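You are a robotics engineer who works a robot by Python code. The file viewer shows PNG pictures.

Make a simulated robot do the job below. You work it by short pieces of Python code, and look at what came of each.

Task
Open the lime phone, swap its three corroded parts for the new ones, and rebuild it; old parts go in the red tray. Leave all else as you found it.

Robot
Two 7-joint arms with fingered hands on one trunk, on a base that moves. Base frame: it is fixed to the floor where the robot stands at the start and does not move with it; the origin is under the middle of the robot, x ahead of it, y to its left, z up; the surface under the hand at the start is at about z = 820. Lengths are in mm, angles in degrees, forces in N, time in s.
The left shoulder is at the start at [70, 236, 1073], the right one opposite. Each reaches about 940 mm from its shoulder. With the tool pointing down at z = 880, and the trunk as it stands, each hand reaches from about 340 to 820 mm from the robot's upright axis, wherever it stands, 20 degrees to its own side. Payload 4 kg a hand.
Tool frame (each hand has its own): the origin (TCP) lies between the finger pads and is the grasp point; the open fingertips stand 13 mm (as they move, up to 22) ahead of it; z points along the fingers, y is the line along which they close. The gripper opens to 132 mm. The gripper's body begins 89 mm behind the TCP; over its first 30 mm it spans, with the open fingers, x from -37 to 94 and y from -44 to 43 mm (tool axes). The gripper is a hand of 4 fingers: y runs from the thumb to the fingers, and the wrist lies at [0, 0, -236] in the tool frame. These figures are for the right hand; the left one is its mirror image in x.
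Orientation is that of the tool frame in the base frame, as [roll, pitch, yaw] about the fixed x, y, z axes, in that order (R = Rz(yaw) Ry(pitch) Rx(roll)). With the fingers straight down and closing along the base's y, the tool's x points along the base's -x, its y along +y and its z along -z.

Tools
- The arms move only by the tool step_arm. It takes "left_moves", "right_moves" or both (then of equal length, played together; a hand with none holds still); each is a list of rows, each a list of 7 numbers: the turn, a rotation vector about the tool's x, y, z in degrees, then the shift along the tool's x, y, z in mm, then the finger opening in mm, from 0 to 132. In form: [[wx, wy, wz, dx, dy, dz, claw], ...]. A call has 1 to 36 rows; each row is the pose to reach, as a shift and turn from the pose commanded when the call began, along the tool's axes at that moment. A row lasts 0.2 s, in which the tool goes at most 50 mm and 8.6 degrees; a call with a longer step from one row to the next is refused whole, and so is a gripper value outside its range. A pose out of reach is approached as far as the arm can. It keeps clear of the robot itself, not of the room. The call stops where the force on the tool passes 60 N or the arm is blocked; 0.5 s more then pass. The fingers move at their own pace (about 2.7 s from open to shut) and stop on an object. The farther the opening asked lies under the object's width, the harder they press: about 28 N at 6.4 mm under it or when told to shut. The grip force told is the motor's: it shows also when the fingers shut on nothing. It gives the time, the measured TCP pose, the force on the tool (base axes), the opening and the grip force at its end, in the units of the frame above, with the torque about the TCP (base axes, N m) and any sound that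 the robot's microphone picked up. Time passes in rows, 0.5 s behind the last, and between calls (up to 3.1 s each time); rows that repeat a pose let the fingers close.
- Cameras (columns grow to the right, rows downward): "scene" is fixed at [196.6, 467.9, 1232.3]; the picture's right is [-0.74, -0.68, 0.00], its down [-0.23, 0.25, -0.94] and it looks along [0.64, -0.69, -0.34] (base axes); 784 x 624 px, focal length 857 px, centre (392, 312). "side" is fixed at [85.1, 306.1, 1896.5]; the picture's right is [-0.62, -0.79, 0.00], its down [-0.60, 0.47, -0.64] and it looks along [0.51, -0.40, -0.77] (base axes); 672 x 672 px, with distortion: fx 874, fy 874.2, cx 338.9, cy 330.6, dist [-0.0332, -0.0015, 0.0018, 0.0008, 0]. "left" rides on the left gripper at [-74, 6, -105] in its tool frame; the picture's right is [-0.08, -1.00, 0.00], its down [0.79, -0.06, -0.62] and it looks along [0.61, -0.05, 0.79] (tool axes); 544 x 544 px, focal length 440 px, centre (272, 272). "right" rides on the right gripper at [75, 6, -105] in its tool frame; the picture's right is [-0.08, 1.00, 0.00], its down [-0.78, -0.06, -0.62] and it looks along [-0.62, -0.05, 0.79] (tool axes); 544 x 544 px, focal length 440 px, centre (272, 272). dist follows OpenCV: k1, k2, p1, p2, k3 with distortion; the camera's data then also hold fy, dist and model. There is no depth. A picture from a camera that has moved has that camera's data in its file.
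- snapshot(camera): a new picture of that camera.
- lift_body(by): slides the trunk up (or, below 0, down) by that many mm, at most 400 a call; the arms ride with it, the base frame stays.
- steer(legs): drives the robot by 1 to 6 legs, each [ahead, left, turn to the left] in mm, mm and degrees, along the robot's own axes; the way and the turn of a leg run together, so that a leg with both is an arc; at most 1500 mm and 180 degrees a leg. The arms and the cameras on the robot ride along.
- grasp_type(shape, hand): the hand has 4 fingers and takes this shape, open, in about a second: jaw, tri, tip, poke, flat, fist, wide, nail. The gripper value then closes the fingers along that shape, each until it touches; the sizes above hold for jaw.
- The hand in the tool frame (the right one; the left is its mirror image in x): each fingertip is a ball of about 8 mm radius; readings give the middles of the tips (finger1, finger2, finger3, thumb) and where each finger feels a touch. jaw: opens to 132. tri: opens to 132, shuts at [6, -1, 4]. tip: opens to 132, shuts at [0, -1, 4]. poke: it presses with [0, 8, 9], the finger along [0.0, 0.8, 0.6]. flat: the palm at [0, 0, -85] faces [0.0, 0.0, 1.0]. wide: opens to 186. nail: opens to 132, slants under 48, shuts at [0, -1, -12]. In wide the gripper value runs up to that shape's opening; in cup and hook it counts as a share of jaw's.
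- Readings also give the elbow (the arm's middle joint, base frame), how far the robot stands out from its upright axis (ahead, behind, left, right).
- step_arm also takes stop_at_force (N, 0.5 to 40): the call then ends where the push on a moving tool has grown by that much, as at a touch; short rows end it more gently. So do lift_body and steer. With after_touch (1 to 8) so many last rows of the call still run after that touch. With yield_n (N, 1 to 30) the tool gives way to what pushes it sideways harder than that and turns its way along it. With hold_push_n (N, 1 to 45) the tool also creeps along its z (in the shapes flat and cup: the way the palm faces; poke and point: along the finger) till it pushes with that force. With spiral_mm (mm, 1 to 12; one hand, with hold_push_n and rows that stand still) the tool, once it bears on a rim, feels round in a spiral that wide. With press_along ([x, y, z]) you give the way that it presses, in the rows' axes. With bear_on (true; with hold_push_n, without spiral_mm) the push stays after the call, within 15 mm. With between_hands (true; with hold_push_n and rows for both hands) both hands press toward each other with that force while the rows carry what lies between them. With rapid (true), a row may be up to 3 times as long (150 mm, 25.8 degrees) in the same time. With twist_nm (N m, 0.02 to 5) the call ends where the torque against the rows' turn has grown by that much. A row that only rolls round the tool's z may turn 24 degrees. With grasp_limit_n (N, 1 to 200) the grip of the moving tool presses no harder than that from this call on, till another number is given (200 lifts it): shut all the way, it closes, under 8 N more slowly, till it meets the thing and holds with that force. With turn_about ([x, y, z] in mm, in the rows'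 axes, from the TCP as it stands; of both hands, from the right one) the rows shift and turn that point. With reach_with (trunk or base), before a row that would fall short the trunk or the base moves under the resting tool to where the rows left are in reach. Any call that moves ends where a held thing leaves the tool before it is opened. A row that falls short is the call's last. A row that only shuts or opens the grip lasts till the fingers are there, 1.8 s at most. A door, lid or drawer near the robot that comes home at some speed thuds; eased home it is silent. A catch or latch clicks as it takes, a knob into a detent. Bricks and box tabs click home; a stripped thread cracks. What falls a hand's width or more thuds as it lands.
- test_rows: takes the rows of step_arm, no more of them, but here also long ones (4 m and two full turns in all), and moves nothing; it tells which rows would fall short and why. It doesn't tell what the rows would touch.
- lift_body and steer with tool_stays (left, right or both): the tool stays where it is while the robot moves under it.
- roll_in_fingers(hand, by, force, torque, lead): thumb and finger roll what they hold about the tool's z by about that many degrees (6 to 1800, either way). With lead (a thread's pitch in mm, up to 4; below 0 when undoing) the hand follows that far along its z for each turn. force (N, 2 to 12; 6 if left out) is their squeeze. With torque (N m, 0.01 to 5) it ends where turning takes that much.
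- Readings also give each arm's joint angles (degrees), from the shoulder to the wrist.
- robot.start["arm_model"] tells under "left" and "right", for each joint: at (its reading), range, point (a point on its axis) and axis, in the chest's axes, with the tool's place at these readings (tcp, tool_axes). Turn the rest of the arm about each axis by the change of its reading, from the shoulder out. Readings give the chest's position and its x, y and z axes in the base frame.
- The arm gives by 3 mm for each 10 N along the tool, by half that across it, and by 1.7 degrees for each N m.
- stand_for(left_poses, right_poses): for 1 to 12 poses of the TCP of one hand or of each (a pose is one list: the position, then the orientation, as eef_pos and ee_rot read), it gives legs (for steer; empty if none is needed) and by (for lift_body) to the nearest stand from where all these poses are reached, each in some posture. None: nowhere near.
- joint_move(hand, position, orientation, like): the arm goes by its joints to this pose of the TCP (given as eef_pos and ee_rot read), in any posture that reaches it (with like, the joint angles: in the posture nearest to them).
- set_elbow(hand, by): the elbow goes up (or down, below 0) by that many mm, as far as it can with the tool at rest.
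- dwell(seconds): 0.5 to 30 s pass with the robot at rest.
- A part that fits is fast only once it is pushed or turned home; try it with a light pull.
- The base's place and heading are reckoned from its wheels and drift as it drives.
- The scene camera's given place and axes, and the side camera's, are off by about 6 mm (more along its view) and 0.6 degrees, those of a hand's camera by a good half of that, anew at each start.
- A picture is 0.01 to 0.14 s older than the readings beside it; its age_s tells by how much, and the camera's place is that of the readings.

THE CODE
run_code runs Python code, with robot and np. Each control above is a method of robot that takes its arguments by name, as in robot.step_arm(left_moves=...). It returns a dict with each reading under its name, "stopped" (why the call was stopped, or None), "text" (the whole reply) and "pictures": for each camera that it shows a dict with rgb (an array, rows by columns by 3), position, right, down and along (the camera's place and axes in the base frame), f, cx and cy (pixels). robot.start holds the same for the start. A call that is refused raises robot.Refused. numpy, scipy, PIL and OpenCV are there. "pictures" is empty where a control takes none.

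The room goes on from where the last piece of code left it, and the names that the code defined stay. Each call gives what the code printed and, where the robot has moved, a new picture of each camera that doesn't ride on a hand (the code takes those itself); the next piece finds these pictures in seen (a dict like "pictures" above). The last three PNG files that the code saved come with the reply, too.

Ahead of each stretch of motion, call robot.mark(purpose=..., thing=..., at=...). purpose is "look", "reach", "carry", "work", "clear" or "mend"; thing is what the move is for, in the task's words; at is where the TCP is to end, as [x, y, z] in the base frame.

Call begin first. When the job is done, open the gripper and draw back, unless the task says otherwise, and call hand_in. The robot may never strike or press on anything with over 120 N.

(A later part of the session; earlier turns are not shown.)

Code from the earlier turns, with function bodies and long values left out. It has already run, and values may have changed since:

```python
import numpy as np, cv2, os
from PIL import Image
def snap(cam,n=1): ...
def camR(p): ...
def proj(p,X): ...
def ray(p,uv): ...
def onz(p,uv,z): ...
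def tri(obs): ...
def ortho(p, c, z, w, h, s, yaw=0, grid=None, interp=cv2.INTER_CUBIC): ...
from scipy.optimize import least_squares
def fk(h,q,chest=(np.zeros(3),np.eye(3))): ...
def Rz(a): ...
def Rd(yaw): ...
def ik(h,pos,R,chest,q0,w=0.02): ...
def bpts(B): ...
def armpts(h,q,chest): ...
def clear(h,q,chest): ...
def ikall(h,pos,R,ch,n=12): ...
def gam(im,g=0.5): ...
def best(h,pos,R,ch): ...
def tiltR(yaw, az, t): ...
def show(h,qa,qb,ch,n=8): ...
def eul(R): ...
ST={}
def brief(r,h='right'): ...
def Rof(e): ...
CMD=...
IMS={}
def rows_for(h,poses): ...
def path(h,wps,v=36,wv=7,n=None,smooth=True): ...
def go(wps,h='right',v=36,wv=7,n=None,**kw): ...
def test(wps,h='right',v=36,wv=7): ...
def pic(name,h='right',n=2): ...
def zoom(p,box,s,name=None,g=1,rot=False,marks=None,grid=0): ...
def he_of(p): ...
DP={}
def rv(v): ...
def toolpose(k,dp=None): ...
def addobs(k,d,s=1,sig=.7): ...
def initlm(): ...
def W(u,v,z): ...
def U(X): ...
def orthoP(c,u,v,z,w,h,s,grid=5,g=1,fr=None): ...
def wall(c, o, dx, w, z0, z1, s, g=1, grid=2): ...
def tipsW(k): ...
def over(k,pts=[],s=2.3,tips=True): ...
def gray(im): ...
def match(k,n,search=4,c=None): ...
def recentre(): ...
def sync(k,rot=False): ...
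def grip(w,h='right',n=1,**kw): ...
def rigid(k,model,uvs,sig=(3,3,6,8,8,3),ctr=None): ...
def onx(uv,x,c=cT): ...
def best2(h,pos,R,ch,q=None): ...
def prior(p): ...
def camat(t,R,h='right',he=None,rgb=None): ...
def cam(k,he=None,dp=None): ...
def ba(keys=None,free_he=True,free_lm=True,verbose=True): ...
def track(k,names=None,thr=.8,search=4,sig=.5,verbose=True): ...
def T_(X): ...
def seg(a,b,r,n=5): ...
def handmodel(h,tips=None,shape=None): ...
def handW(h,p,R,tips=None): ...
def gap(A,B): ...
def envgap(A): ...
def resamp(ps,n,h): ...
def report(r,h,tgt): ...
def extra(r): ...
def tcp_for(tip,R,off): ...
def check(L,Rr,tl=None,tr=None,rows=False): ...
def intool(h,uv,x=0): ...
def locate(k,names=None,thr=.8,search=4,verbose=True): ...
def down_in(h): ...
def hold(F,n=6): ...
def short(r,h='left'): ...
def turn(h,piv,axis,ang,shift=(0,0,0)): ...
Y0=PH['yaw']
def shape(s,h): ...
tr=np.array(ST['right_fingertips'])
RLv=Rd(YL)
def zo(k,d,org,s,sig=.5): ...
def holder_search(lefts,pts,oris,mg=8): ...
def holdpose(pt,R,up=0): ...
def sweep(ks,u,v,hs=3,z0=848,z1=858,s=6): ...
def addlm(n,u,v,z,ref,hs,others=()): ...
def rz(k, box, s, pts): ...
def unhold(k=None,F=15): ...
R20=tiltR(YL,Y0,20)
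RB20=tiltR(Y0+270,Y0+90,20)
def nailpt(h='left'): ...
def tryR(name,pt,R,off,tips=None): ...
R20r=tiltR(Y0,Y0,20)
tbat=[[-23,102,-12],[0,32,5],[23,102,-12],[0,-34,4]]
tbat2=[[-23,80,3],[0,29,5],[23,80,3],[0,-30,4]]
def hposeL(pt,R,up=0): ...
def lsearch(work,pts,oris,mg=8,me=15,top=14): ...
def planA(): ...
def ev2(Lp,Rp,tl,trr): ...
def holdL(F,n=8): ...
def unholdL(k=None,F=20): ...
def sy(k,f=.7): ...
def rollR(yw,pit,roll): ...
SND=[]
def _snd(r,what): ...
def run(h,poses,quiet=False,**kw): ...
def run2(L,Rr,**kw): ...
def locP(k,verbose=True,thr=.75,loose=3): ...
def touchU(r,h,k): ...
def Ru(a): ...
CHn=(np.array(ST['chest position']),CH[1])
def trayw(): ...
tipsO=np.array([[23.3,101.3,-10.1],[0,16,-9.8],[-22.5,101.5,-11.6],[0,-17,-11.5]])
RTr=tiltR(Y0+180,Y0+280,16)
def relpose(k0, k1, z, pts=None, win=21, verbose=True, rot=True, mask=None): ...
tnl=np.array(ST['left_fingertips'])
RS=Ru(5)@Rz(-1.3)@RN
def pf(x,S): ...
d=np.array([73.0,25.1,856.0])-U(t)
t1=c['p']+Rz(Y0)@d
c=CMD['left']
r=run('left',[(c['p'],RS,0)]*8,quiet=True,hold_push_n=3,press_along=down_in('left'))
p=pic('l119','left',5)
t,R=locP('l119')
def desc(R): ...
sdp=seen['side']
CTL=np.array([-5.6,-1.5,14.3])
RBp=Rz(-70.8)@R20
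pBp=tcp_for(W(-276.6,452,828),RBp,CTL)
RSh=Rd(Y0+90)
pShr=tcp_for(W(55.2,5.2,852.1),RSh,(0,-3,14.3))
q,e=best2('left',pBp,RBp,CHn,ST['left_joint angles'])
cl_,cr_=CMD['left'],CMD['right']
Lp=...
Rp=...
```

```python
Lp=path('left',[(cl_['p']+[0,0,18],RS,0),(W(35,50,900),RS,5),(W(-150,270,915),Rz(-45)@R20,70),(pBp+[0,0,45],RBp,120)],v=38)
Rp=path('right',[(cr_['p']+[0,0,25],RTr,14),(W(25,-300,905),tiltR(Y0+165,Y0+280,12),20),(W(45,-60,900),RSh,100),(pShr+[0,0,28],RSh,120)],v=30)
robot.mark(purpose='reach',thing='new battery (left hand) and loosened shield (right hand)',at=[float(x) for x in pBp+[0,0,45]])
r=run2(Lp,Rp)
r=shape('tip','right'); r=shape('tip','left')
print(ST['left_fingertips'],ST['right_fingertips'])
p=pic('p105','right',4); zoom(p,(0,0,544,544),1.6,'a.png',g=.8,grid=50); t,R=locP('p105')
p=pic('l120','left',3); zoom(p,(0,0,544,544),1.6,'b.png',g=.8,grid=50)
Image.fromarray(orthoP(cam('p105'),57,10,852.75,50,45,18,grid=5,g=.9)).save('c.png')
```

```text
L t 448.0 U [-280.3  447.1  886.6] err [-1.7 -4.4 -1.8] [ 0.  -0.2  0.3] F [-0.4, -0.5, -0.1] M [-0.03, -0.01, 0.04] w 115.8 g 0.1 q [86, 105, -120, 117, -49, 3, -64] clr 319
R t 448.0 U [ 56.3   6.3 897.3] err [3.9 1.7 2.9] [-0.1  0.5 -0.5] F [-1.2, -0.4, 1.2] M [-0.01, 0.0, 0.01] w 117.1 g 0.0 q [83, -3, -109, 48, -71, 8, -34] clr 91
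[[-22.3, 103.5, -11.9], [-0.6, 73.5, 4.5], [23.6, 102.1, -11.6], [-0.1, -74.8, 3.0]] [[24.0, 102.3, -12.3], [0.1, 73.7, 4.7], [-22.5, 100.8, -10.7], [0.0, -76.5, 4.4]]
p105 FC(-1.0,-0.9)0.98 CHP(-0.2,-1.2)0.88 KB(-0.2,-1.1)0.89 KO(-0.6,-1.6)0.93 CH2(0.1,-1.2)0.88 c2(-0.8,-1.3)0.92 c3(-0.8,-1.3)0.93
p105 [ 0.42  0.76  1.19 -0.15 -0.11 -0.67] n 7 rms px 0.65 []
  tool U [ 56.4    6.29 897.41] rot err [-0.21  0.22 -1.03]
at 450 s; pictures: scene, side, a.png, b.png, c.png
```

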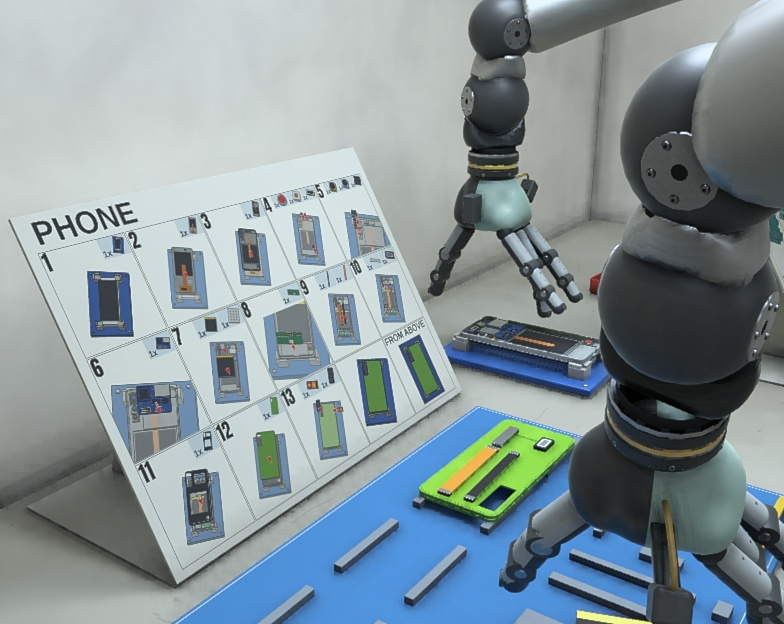

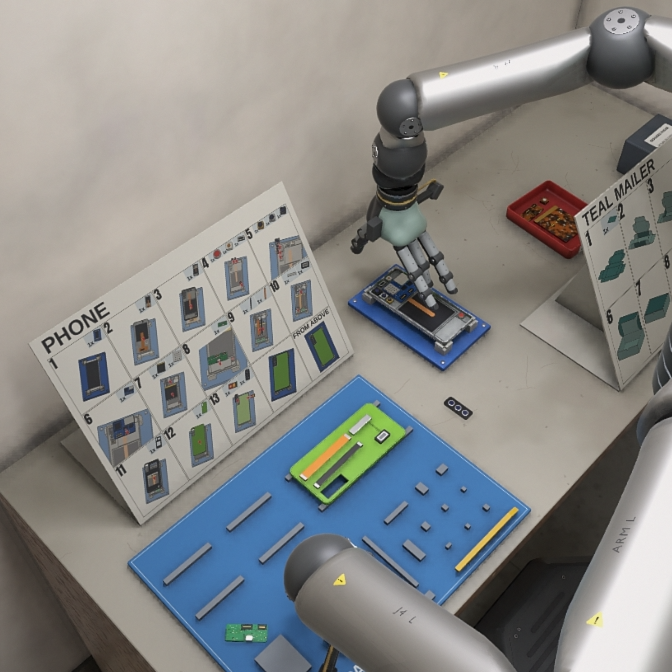

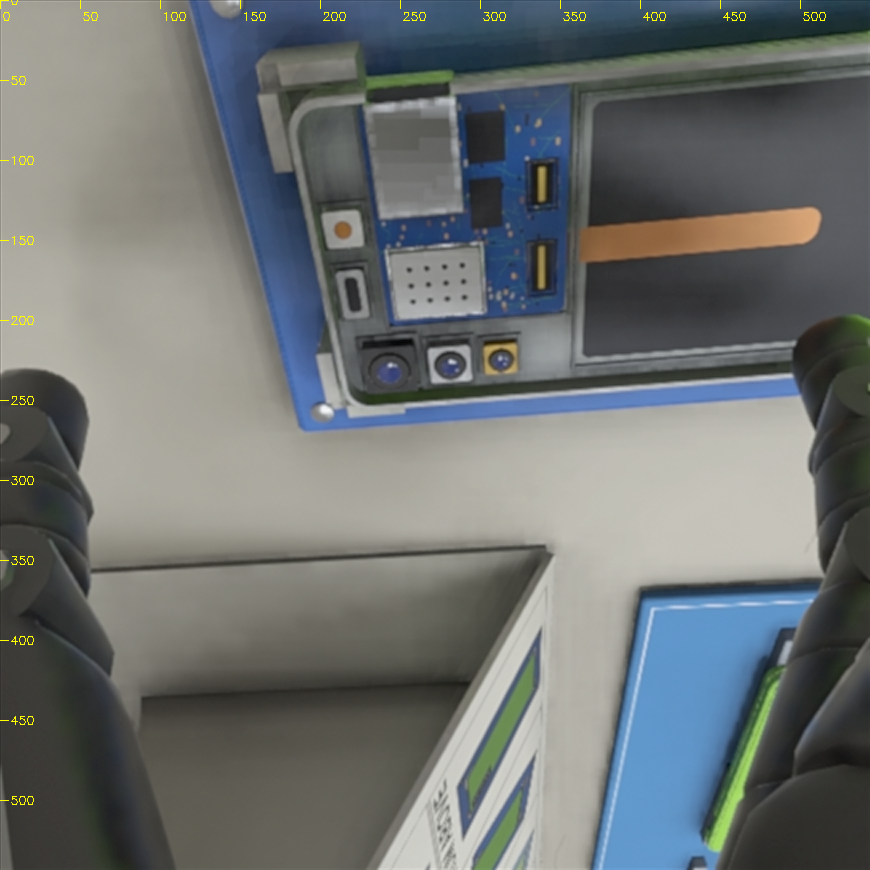

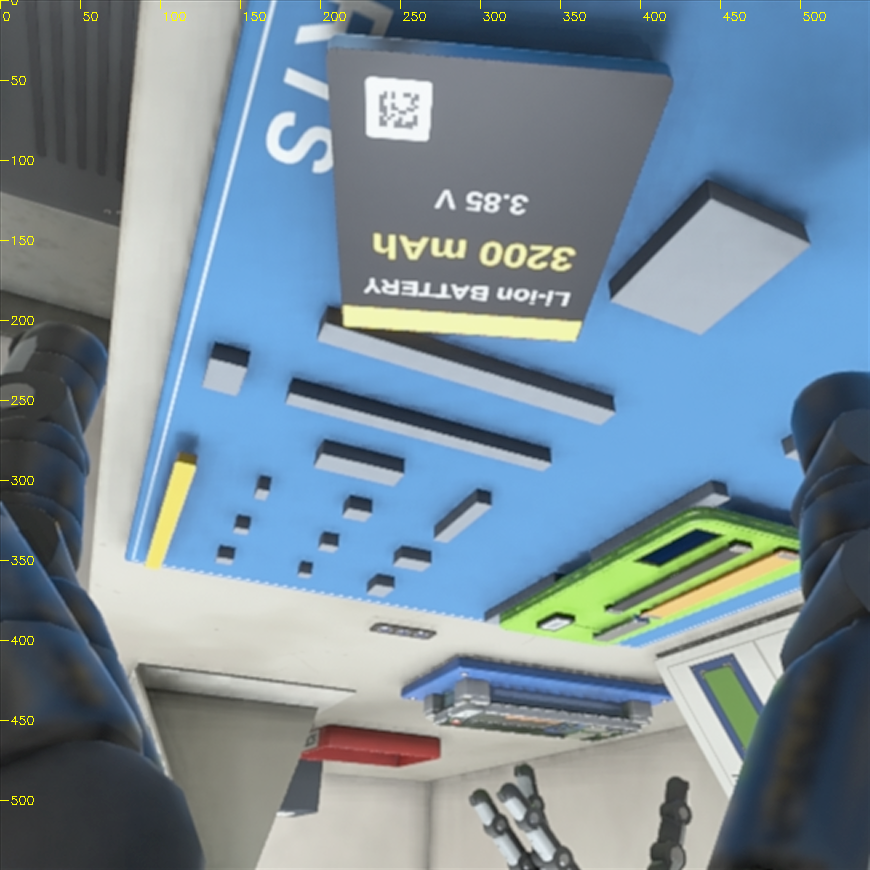

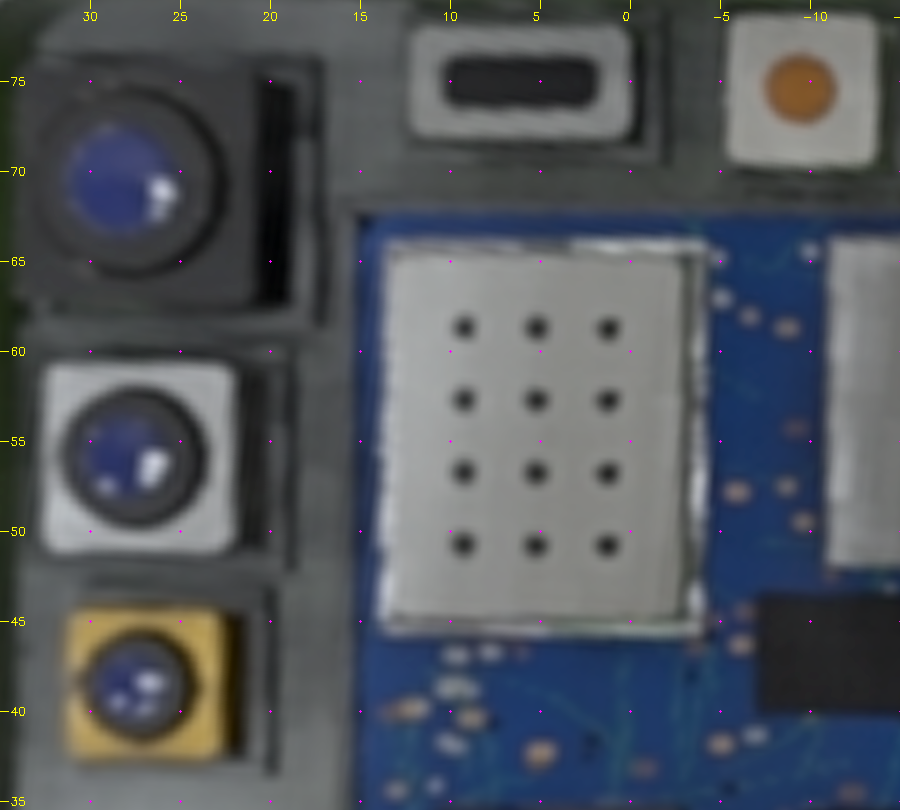

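```python
c=cam('l120'); BC=[(204.5,30.5),(420.5,48),(360.5,212.5),(214,203.5)]
zoom(IMS['l120'],(190,10,440,230),4,'a.png',g=.9,marks=BC,grid=20)
for z in (830,833,836,839,842):
    Q=np.array([U(onz(c,b,z)) for b in BC]); print(z,Q.mean(0).round(2),[round(float(np.linalg.norm(Q[i]-Q[(i+1)%4])),2) for i in range(4)],'yaw',np.degrees(np.arctan2(*(Q[2]+Q[3]-Q[0]-Q[1])[[1,0]])).round(1),np.degrees(np.arctan2(*(Q[1]+Q[2]-Q[0]-Q[3])[[1,0]])).round(1))
for nm,uv in [('square rest top',(445,122)),('b',(505,150)),('c',(438,208)),('d',(381,188))]: print(nm,U(onz(c,uv,834.5)).round(1))
print(U(toolpose('l120')[0]))
```

```text
830 [-272.37  442.22  830.  ] [66.16, 79.06, 67.2, 79.48] yaw -70.6 19.8
833 [-273.55  444.6   833.  ] [64.65, 77.25, 65.67, 77.67] yaw -70.6 19.8
836 [-274.73  446.98  836.  ] [63.14, 75.44, 64.13, 75.85] yaw -70.6 19.8
839 [-275.91  449.36  839.  ] [61.62, 73.64, 62.59, 74.03] yaw -70.6 19.8
842 [-277.08  451.74  842.  ] [60.11, 71.83, 61.06, 72.21] yaw -70.6 19.8
square rest top [-231.5  474.6  834.5]
b [-202.8  473.9  834.5]
c [-202.4  437.7  834.5]
d [-232.   437.7  834.5]
[-280.01  448.49  887.63]
at 450 s; pictures: a.png
```

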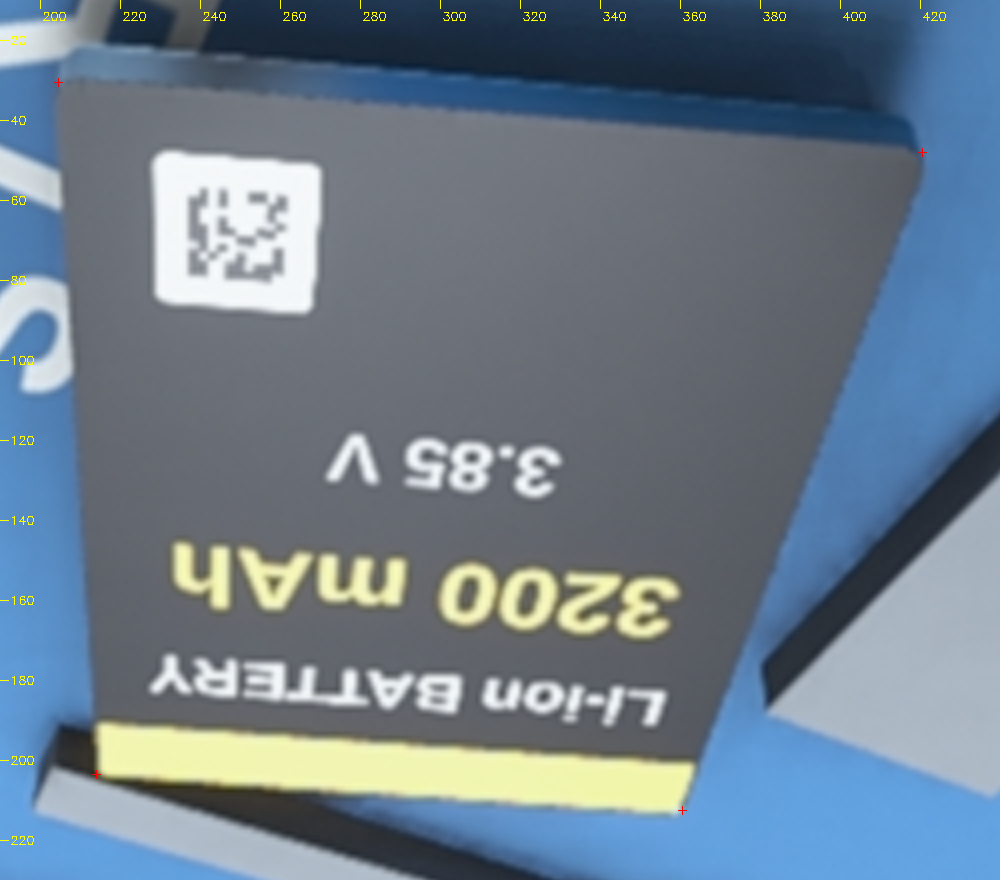

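```python
RBp=Rz(-70.5)@R20; pBp=tcp_for(W(-275.7,449.0,835.6),RBp,(-5.0,-1.5,14.3))
sy('l120',.7); sy('p105',.7)
RSh=Rz(.9)@Rd(Y0+90); pShr=tcp_for(W(55.25,5.2,852.1),Rd(Y0+90),(0,-3,14.3))
cl_,cr_=CMD['left'],CMD['right']
fs=(.01,.03,.07,.12,.19,.27,.37,.48,.6,.72,.83,.92,.98,1,1)
tl_=pBp+[0,0,11]; tr_=pShr+[0,0,5]
Lp=[(cl_['p']+(tl_-cl_['p'])*[min(1,f*1.5),min(1,f*1.5),f],RBp,48) for f in fs]
Rp=[(cr_['p']+(tr_-cr_['p'])*[min(1,f*1.5),min(1,f*1.5),f],RSh,3.5) for f in fs]
robot.mark(purpose='reach',thing='loosened shield (right hand) and new battery (left hand)',at=[float(x) for x in pShr])
r=run2(Lp,Rp,grasp_limit_n=2.5)
print(ST['left_fingertips'],ST['right_fingertips'])
p=pic('p106','right',5); zoom(p,(200,170,360,300),6,'a.png',g=.8,grid=10); t,R=locP('p106')
p=pic('l121','left',3); zoom(p,(0,0,544,544),1.6,'b.png',g=.8,grid=50)
```

```text
sy [-2.11 -2.66 -0.72]
sy [4.2  1.09 3.01]
L t 453.3 U [-277.9  447.7  861.9] err [-0.6 -1.1  0.2] [-0.1 -0.   0.4] F [0.2, 0.1, -0.3] M [-0.01, -0.04, 0.01] w 48.3 g 0.1 q [85, 102, -124, 114, -43, 3, -64] clr 306
R t 453.3 U [ 54.8   5.4 870.5] err [ 2.5  0.6 -0.9] [-0.1  0.7 -0.9] F [0.2, -0.3, 0.5] M [0.0, -0.03, 0.0] w 52.5 g 0.1 q [81, -4, -111, 45, -69, 8, -36] clr 87
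[[-23.7, 101.0, -10.2], [0.3, 31.5, 5.1], [23.2, 101.3, -11.3], [-0.3, -34.3, 4.2]] [[24.0, 102.3, -12.3], [0.3, 29.6, 3.8], [-23.4, 100.6, -10.2], [0.0, -41.5, 5.0]]
p106 FC(0.3,0.4)0.95 CHP(0.9,-0.1)0.88 KB(0.7,0.0)0.89 CH2(1.2,-0.1)0.84 c2(0.2,0.2)0.94 c3(0.1,0.1)0.90
p106 [-0.49 -0.34  0.32 -0.28 -0.15 -0.82] n 6 rms px 0.67 []
  tool U [ 53.87   4.74 871.12] rot err [-0.35  0.26 -1.46]
at 455 s; pictures: scene, side, a.png, b.png
```

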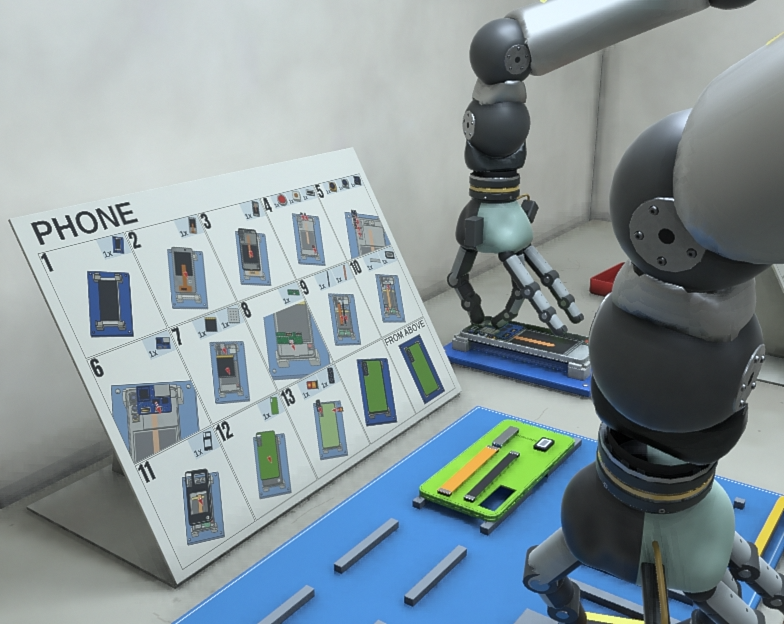

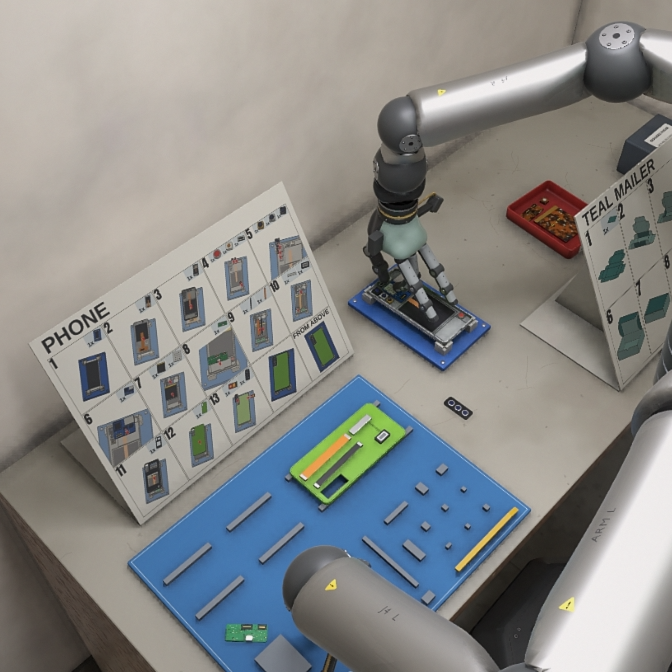

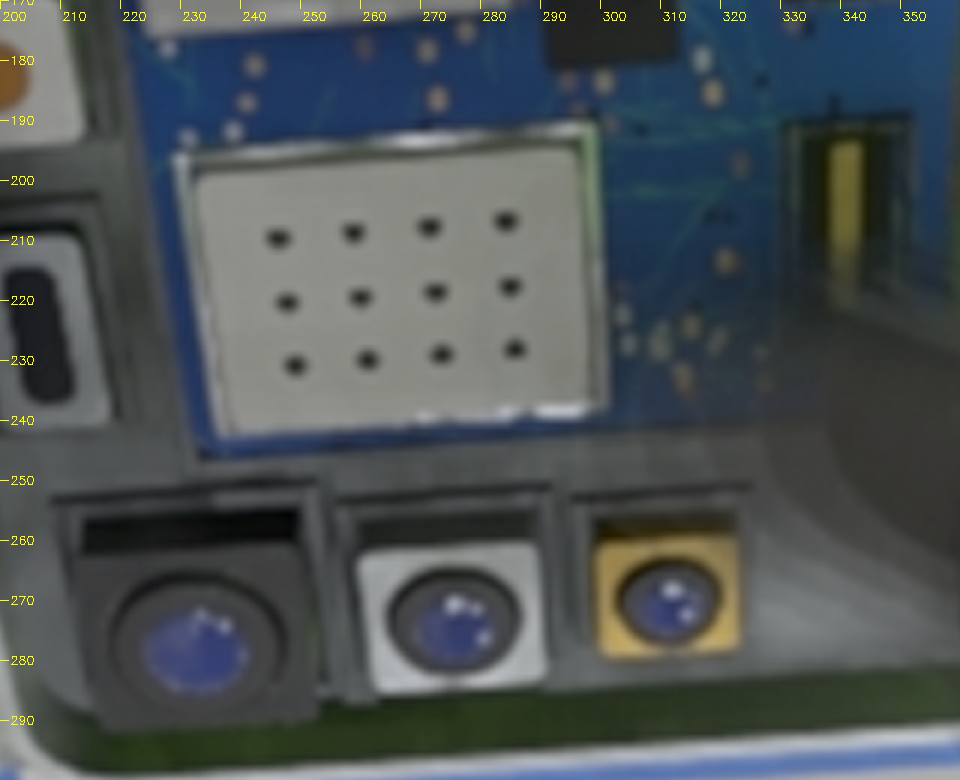

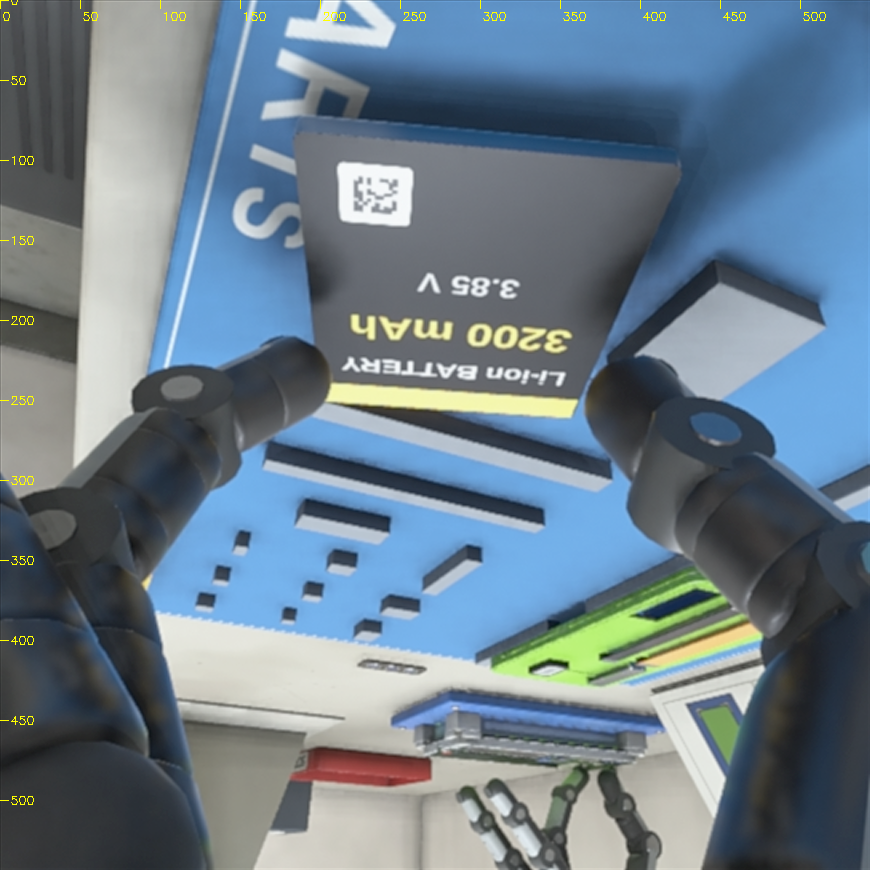

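```python
c=CMD['right']
r=run('right',[(c['p'],c['R'],3.5)]*6,quiet=True); short(r,'right'); print(ST['right_fingertips'])
p=pic('p107','right',5); zoom(p,(200,170,360,300),6,'a.png',g=.8,grid=10); t,R=locP('p107')
c7=cam('p107')
mk=[proj(c7,t+R@np.array([x,y,14.3])) for x in (5.6,-5.6) for y in (-3-10.85,-3+10.85)]
zoom(p,(200,170,360,300),6,'a.png',g=.6,grid=10,marks=mk)
```

```text
U [ 54.9   5.3 870.6] F [-0.2, -0.1, -0.3] w 4.1 g 0.1 oF 0.4 ['right_mean force: [0.07, 0.08, 0.13]']
[[23.1, 101.2, -11.3], [0.4, 9.7, 5.4], [-22.5, 100.2, -9.6], [0.9, -11.3, 4.2]]
p107 FC(0.4,0.5)0.92 CHP(1.0,-0.2)0.88 KB(0.8,-0.0)0.88 CH2(1.4,-0.2)0.81 c2(0.3,0.1)0.93
p107 [-0.54 -0.39  0.49 -0.21 -0.04 -0.82] n 5 rms px 0.82 [('CH2', 1.2)]
  tool U [ 53.84   4.66 871.32] rot err [-0.28  0.38 -1.46]
at 456 s; pictures: scene, side, a.png
```

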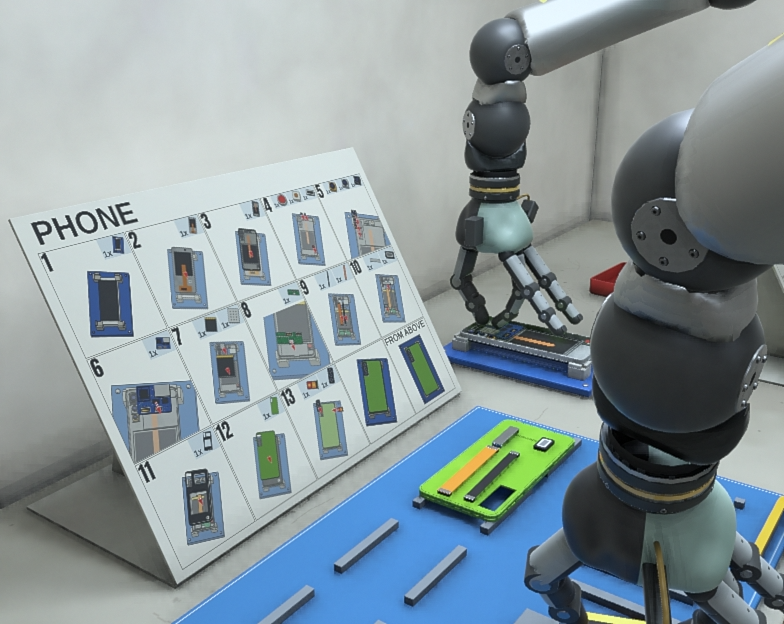

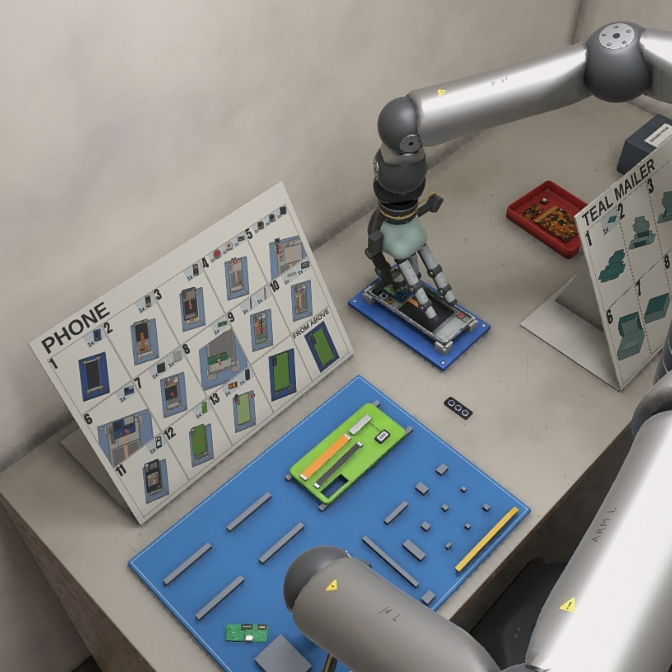

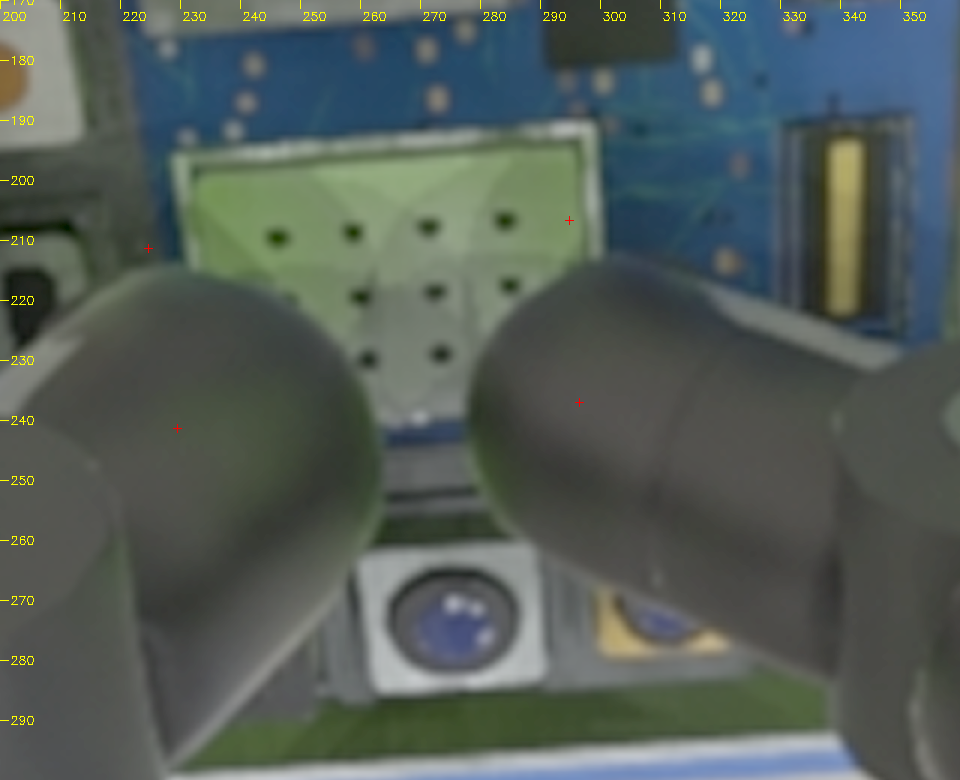

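```python
c=CMD['right']; t1=c['p']+Rz(Y0)@np.array([-1.4,.4,-3.3])
r=run('right',path('right',[(t1,RSh,3.5)],n=3)+[(t1,RSh,3.5)]*2,quiet=True,stop_at_force=1.5); short(r,'right')
p=pic('p108','right',5); t,R=locP('p108',thr=.7); c7=cam('p108')
mk=[proj(c7,t+R@np.array([x,y,14.3])) for x in (5.6,) for y in (-13.6,7.7)]
zoom(p,(200,170,360,300),6,'a.png',g=.6,grid=10,marks=mk); print([U(t+R@np.array([0,y,14.3])).round(2) for y in (-13.6,7.7)])
```

```text
U [ 51.    5.  867.1] F [0.2, -0.6, -0.8] w 4.1 g 0.1 oF 0.2 ['right_mean force: [-0.35, 0.36, 0.02]']
p108 FC(-0.2,0.1)0.93 CHP(0.3,-0.4)0.88 KB(0.1,-0.4)0.87 CH2(0.7,-0.6)0.80 c2(-0.4,-0.1)0.91
p108 [ 0.06  0.23  0.19 -0.24 -0.11 -0.82] n 5 rms px 0.82 [('CH2', 1.4)]
  tool U [ 51.41   5.3  867.83] rot err [-0.31  0.33 -1.43]
[array([ 64.91,   5.11, 853.45]), array([ 43.61,   5.31, 853.58])]
at 458 s; pictures: scene, side, a.png
```

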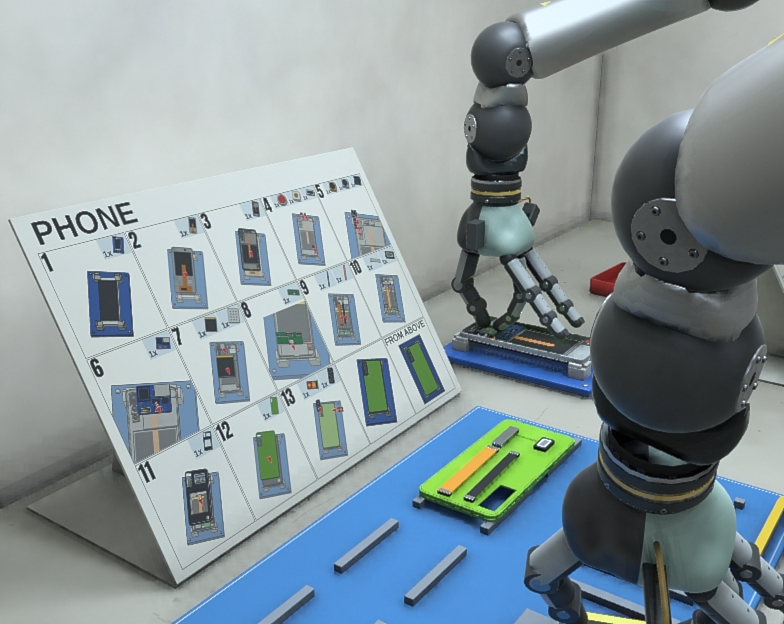

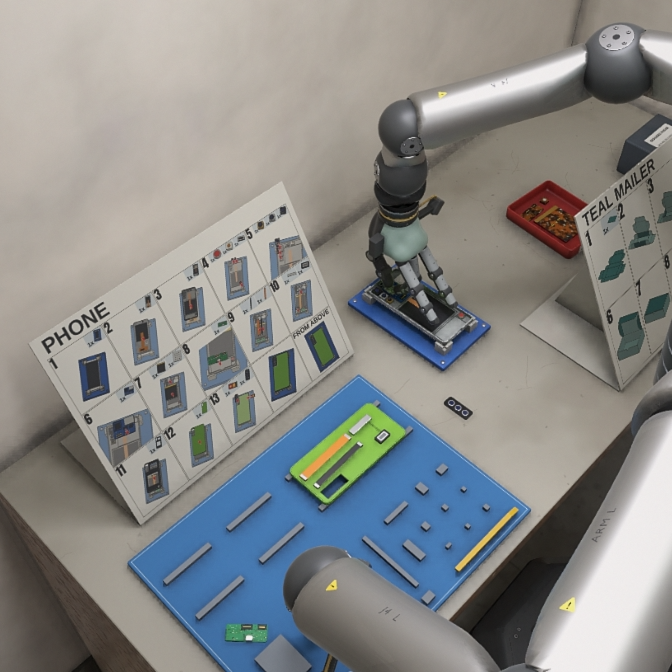

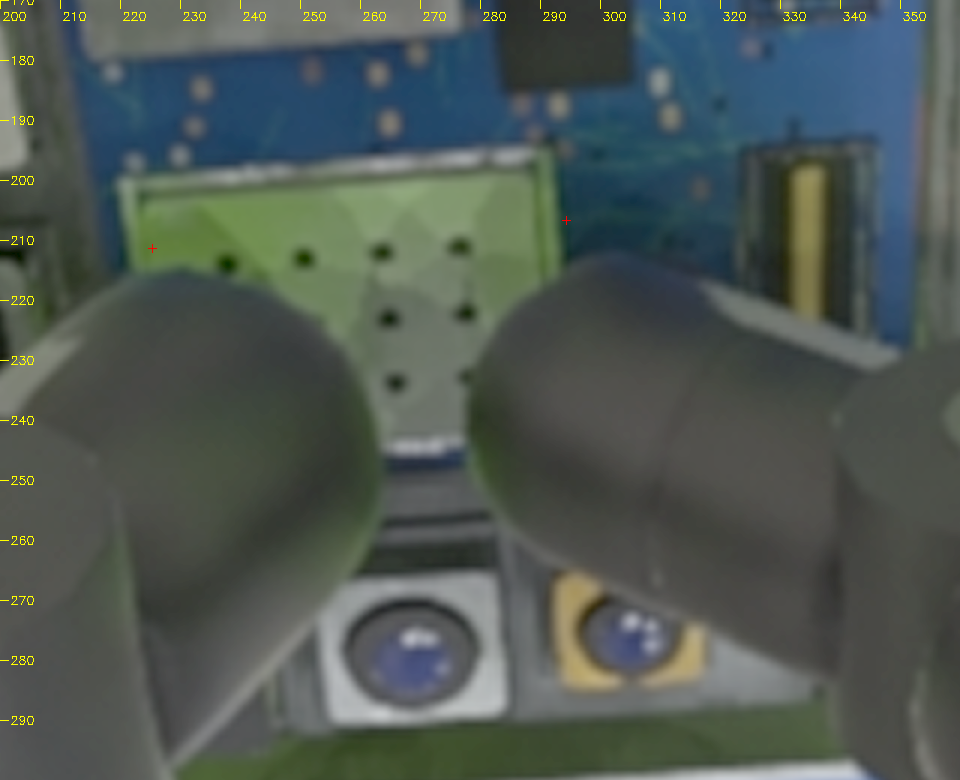

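```python
c=CMD['right']; t1=c['p']+Rz(Y0)@np.array([1.2,0,-.2])
r=run('right',[(t1,RSh,3.5)]*3,quiet=True); short(r,'right')
p=pic('p109','right',5); t,R=locP('p109',thr=.7,verbose=False); print([U(t+R@np.array([0,y,14.3])).round(2) for y in (-13.6,7.7)])
uc=U(t+R@np.array([0,-2.95,14.3]))[0]
if abs(uc-55.25)<.35:
    c=CMD['right']
    r=run('right',[(c['p'],RSh,3.5)]*8,quiet=True,hold_push_n=1.5,press_along=down_in('right')); short(r,'right')
    p=pic('p110','right',5); t,R=locP('p110',thr=.7); print([U(t+R@np.array([0,y,14.3])).round(2) for y in (-13.6,7.7)]); touchU(r,'right','p110'); print(ST['right_fingertips'])
zoom(p,(200,170,360,300),6,'a.png',g=.6,grid=10)
```

```text
U [ 52.5   5.1 865.8] F [0.2, -0.4, -0.1] w 4.1 g 0.1 oF 0.5 ['right_mean force: [0.15, -0.14, 0.14]']
[array([ 66.18,   4.94, 853.49]), array([ 44.89,   5.13, 853.63])]
!!!! heard: snap
U [ 52.1   4.8 865.4] F [0.5, -0.2, 3.5] w 4.4 g 0.0 oF 0.4 ['right_mean force: [-0.08, -0.06, 1.41]', 'right_touch: [-, -, -, [1.2, -12.8, 15.3]]', 'heard: snap']
p110 FC(-0.2,-0.8)0.93 CHP(0.3,-1.1)0.89 KB(0.2,-1.0)0.89 CH2(0.6,-1.1)0.80 c2(-0.2,-1.3)0.93
p110 [-0.14  0.53  0.92 -0.03 -0.04 -0.46] n 5 rms px 0.64 []
  tool U [ 52.29   5.31 866.46] rot err [-0.1   0.34 -1.07]
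[array([ 65.8 ,   5.25, 852.07]), array([ 44.5 ,   5.32, 852.2 ])]
  touch at [ 65.    4.1 851.1]
[[23.1, 101.2, -11.3], [0.4, 9.7, 5.4], [-22.5, 100.2, -9.6], [-0.4, -10.4, 2.6]]
at 460 s; pictures: scene, side, a.png
```

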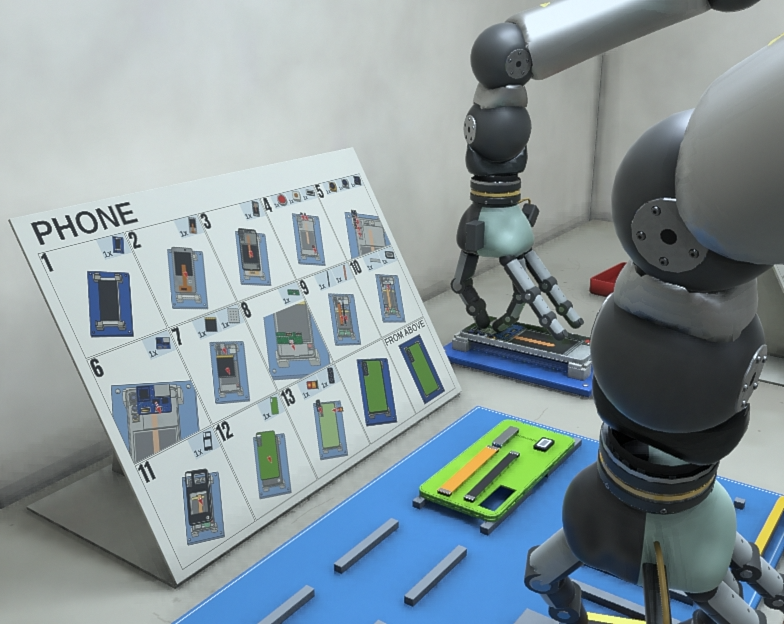

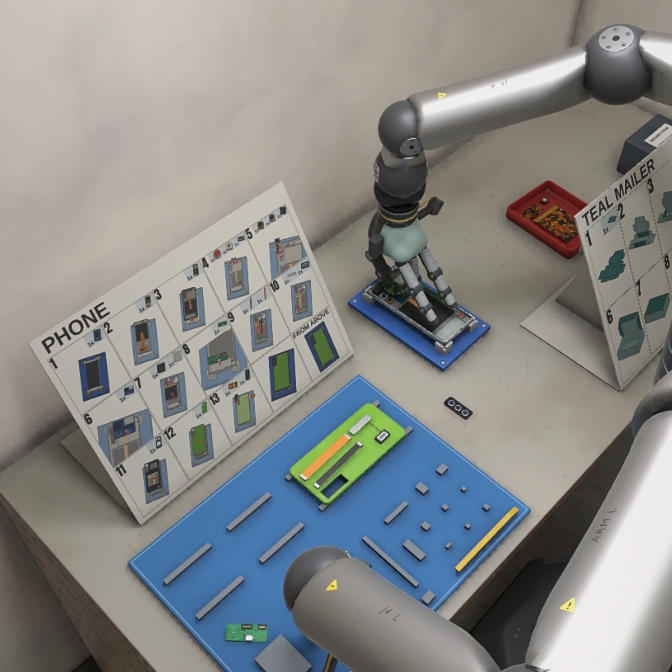

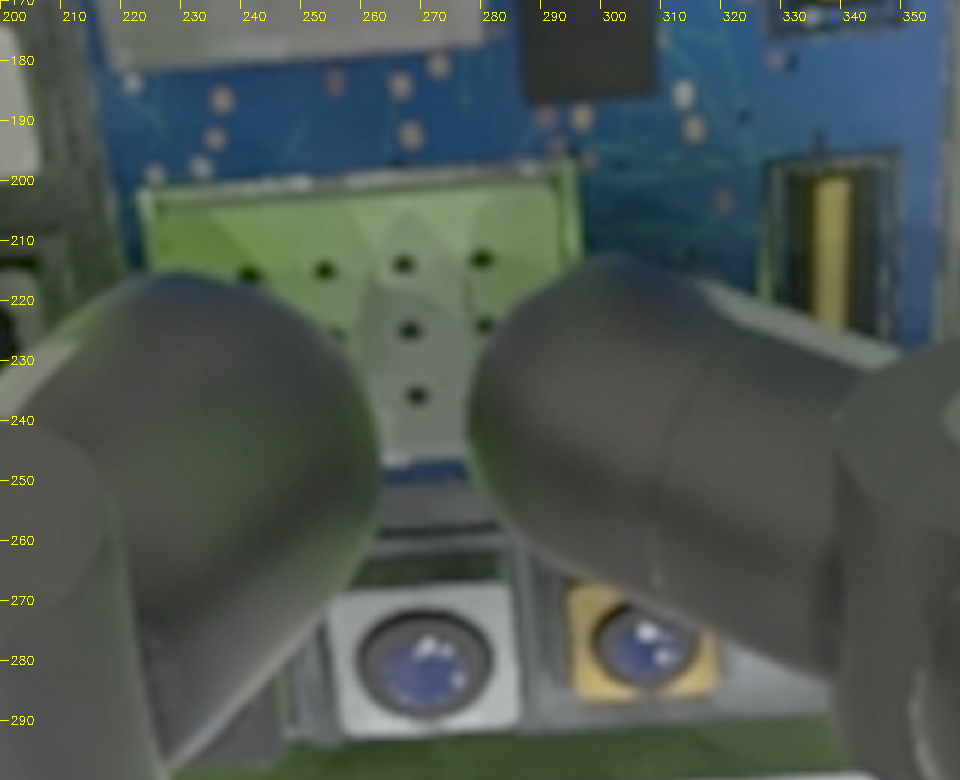

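```python
def shift_between(ka,kb,u,v,z,hs,hv=None,s=10):
    hv=hv or hs
    A=cv2.cvtColor(ortho(cam(ka),W(u,v,0),z,2*hv+2,2*hs+2,s,Y0),cv2.COLOR_RGB2GRAY).astype(np.float32)
    B=cv2.cvtColor(ortho(cam(kb),W(u,v,0),z,2*hv,2*hs,s,Y0),cv2.COLOR_RGB2GRAY).astype(np.float32)
    A=cv2.GaussianBlur(A,(0,0),1.5)-cv2.GaussianBlur(A,(0,0),12); B=cv2.GaussianBlur(B,(0,0),1.5)-cv2.GaussianBlur(B,(0,0),12)
    m_=cv2.matchTemplate(A,B,cv2.TM_CCOEFF_NORMED); _,mx,_,(x,y)=cv2.minMaxLoc(m_)
    def sub(a,b,c): return .5*(a-c)/(a-2*b+c) if (a-2*b+c)!=0 else 0
    xs=x+(sub(*m_[y,x-1:x+2]) if 0<x<m_.shape[1]-1 else 0); ys=y+(sub(*m_[y-1:y+2,x]) if 0<y<m_.shape[0]-1 else 0)
    return np.round([(ys-s)/s,(xs-s)/s,mx],2)   # where it is in kb relative to ka: du, dv
for ka,kb in [('p109','p110'),('p108','p109'),('p106','p110')]:
    print(ka,kb,'holes',shift_between(ka,kb,55.2,1.2,852.75,4,1.8),'board',shift_between(ka,kb,55,-7.5,851.4,8,2.5),'C2',shift_between(ka,kb,54,26,855.5,4,4),'socket',shift_between(ka,kb,31.2,0,852.5,3,3))
def holes(k):
    c=cam(k); im=ortho(c,W(55.2,5.2,0),852.75,18,22,20,Y0); g=cv2.GaussianBlur(cv2.cvtColor(im,cv2.COLOR_RGB2GRAY).astype(np.float32),(0,0),6)-cv2.GaussianBlur(cv2.cvtColor(im,cv2.COLOR_RGB2GRAY).astype(np.float32),(0,0),20); out=[]
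    for du in (-6,-2,2,6):
        for dv in (-4,0,4):
            x,y=int(180-dv*20),int(220-du*20); w=g[y-22:y+22,x-22:x+22]; j,i=np.unravel_index(w.argmin(),w.shape)
            if w.min()<-14 and 3<i<41 and 3<j<41: out.append((-(j-22)/20,-(i-22)/20))
    return np.median(out,0).round(2) if out else None,len(out)
for k in ['p105','p106','p108','p109','p110','l114','l115','l118','p97','p100','l89','l69','l80','l60','l40']:
    if k in IMS:
        try: print(k,holes(k),U(cam(k)['position']).round(0))
        except Exception as e: print(k,e)
Image.fromarray(np.hstack([orthoP(cam(k),55,2,852.75,22,30,20,grid=5,g=.9) for k in ('p109','p110')])).save('a.png')
print(SND)
```

```text
p109 p110 holes [-0.24  0.09  0.91] board [-0.13  0.22  0.79] C2 [-0.03 -0.14  0.93] socket [-0.15 -0.02  0.97]
p108 p109 holes [-0.01 -0.03  0.87] board [-0.    0.04  0.81] C2 [-0.02 -0.01  0.94] socket [0.01 0.01 0.97]
p106 p110 holes [-0.25  0.07  0.92] board [-0.17  0.25  0.71] C2 [-0.09 -0.03  0.94] socket [-0.24 -0.01  0.97]
p105 (array([0.05, 0.  ]), 12) [  49.  -67. 1002.]
p106 (array([0.05, 0.1 ]), 12) [ 48. -68. 976.]
p108 (array([0. , 0.1]), 7) [ 45. -68. 972.]
p109 (array([0. , 0.1]), 8) [ 47. -68. 972.]
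p110 (array([-0.25,  0.15]), 7) [ 47. -68. 971.]
l114 (array([ 0.2, -0.3]), 12) [-21.  12. 957.]
l115 (array([ 0.15, -0.28]), 12) [-21.  11. 950.]
l118 (array([ 0.15, -0.28]), 12) [-19.  11. 950.]
p97 (array([-0.6 ,  0.25]), 7) [108.   5. 977.]
p100 (array([-0.3, -0.1]), 8) [108.   1. 972.]
l89 (None, 0) [-177.    6.  941.]
l69 (None, 0) [-75. 205. 918.]
l80 (None, 0) [-97. 201. 918.]
l60 (array([0.02, 0.35]), 12) [-115.   -7.  927.]
l40 (array([-0.1,  0.3]), 6) [ 42. -80. 972.]
[(332.6, 'right', 'heard: pop'), (387.1, 'right', 'heard: pop'), (443.0, 'left', 'heard: snap'), (460.1, 'right', 'heard: snap')]
at 460 s; pictures: a.png
```

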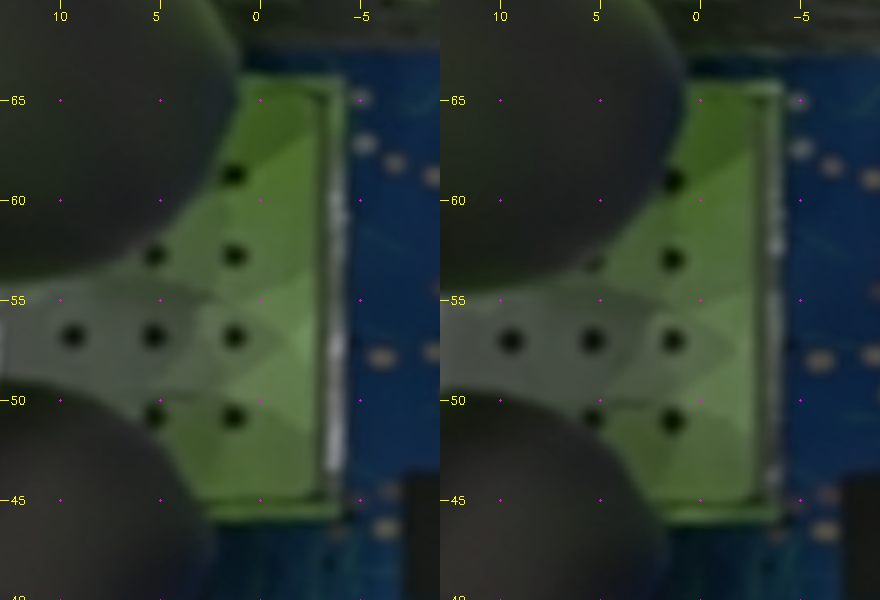

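```python
def featshift(ka,kb,feats,fit,verbose=True):
    # feats: name -> (u,v,z,hu,hv); refit kb's pose on the 'fit' features, then report the rest
    for it in range(3):
        X=[];uv=[]
        for n in fit:
            u,v,z,hu,hv=feats[n]; d=shift_between(ka,kb,u,v,z,hu,hv,s=12)
            if d[2]>.7: X.append(W(u,v,z)); uv.append(proj(cam(kb),W(u+d[0],v+d[1],z)))
        d0=DP.get(kb,np.zeros(6)).copy()
        s=least_squares(lambda d:np.r_[(np.array([proj(cam(kb,dp=d),x) for x in X])-np.array(uv)).ravel(),(d-d0)[3:5]*(3 if np.abs(d0[3:]).max()>.05 else 170),(d-d0)[:3]*.02],d0); DP[kb]=s.x
    if verbose:
        for n,(u,v,z,hu,hv) in feats.items(): print(' ',n,'*' if n in fit else '',shift_between(ka,kb,u,v,z,hu,hv,s=12))
FT={'c2':(54,26,855.5,5,5),'c3':(41.3,26,855.5,4,4),'c1':(67,24,854.8,3,4),'fc':(74.5,-9.5,853.5,4.5,4.5),'bayL':(23,-31,851.3,4,4),'tab':(20,1,850.4,5,7),'wallc':(77,-32,855.4,4.5,4.5),'tabend':(-30,1,850.4,5,7),
 'holes':(55.2,1.2,852.75,4,1.8),'shcorner':(46.5,-2,852.5,2.5,2.5),'smd':(56,-7.5,851.4,8,2.5),'KB':(31.2,-14.9,852.5,3.5,5),'KO':(31.2,0,852.5,3,3),'chp':(43,-13,852.3,4,7),'can':(49,-12,854.2,2.5,2.5),'can2':(65.5,-12,854.2,2.5,2.5),'bcorner':(27,-31,851.4,2,2)}
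keep=DP['p110'].copy()
print('p109->p110'); featshift('p109','p110',FT,['c2','c3','fc','bayL','tab','wallc'])
print(U(toolpose('p110')[0]),DP['p109'].round(2),DP['p110'].round(2))
zoom(IMS['p109'],(130,30,480,320),2.6,'a.png',g=.8); zoom(IMS['p110'],(130,30,480,320),2.6,'b.png',g=.8)
```

```text
p109->p110
  c2 * [-0.05 -0.04  0.91]
  c3 * [0.03 0.   0.84]
  c1  [-0.61 -0.49  0.89]
  fc * [0.06 0.02 0.87]
  bayL * [ 0.01 -0.02  0.96]
  tab * [-0.02  0.04  0.97]
  wallc * [-0.02 -0.    0.94]
  tabend  [0.04 0.11 0.98]
  holes  [-0.38  0.18  0.92]
  shcorner  [-0.61  0.21  0.38]
  smd  [-0.33  0.32  0.84]
  KB  [-0.33  0.17  0.99]
  KO  [-0.36  0.21  0.97]
  chp  [-0.25  0.14  0.87]
  can  [-0.29  0.18  0.96]
  can2  [-0.42  0.12  0.95]
  bcorner  [-0.53  0.01  0.79]
[ 52.15   5.25 866.74] [-0.29  0.04  0.98 -0.22 -0.09 -0.83] [-0.27  0.45  1.21 -0.05 -0.05 -0.81]
at 460 s; pictures: a.png, b.png
```

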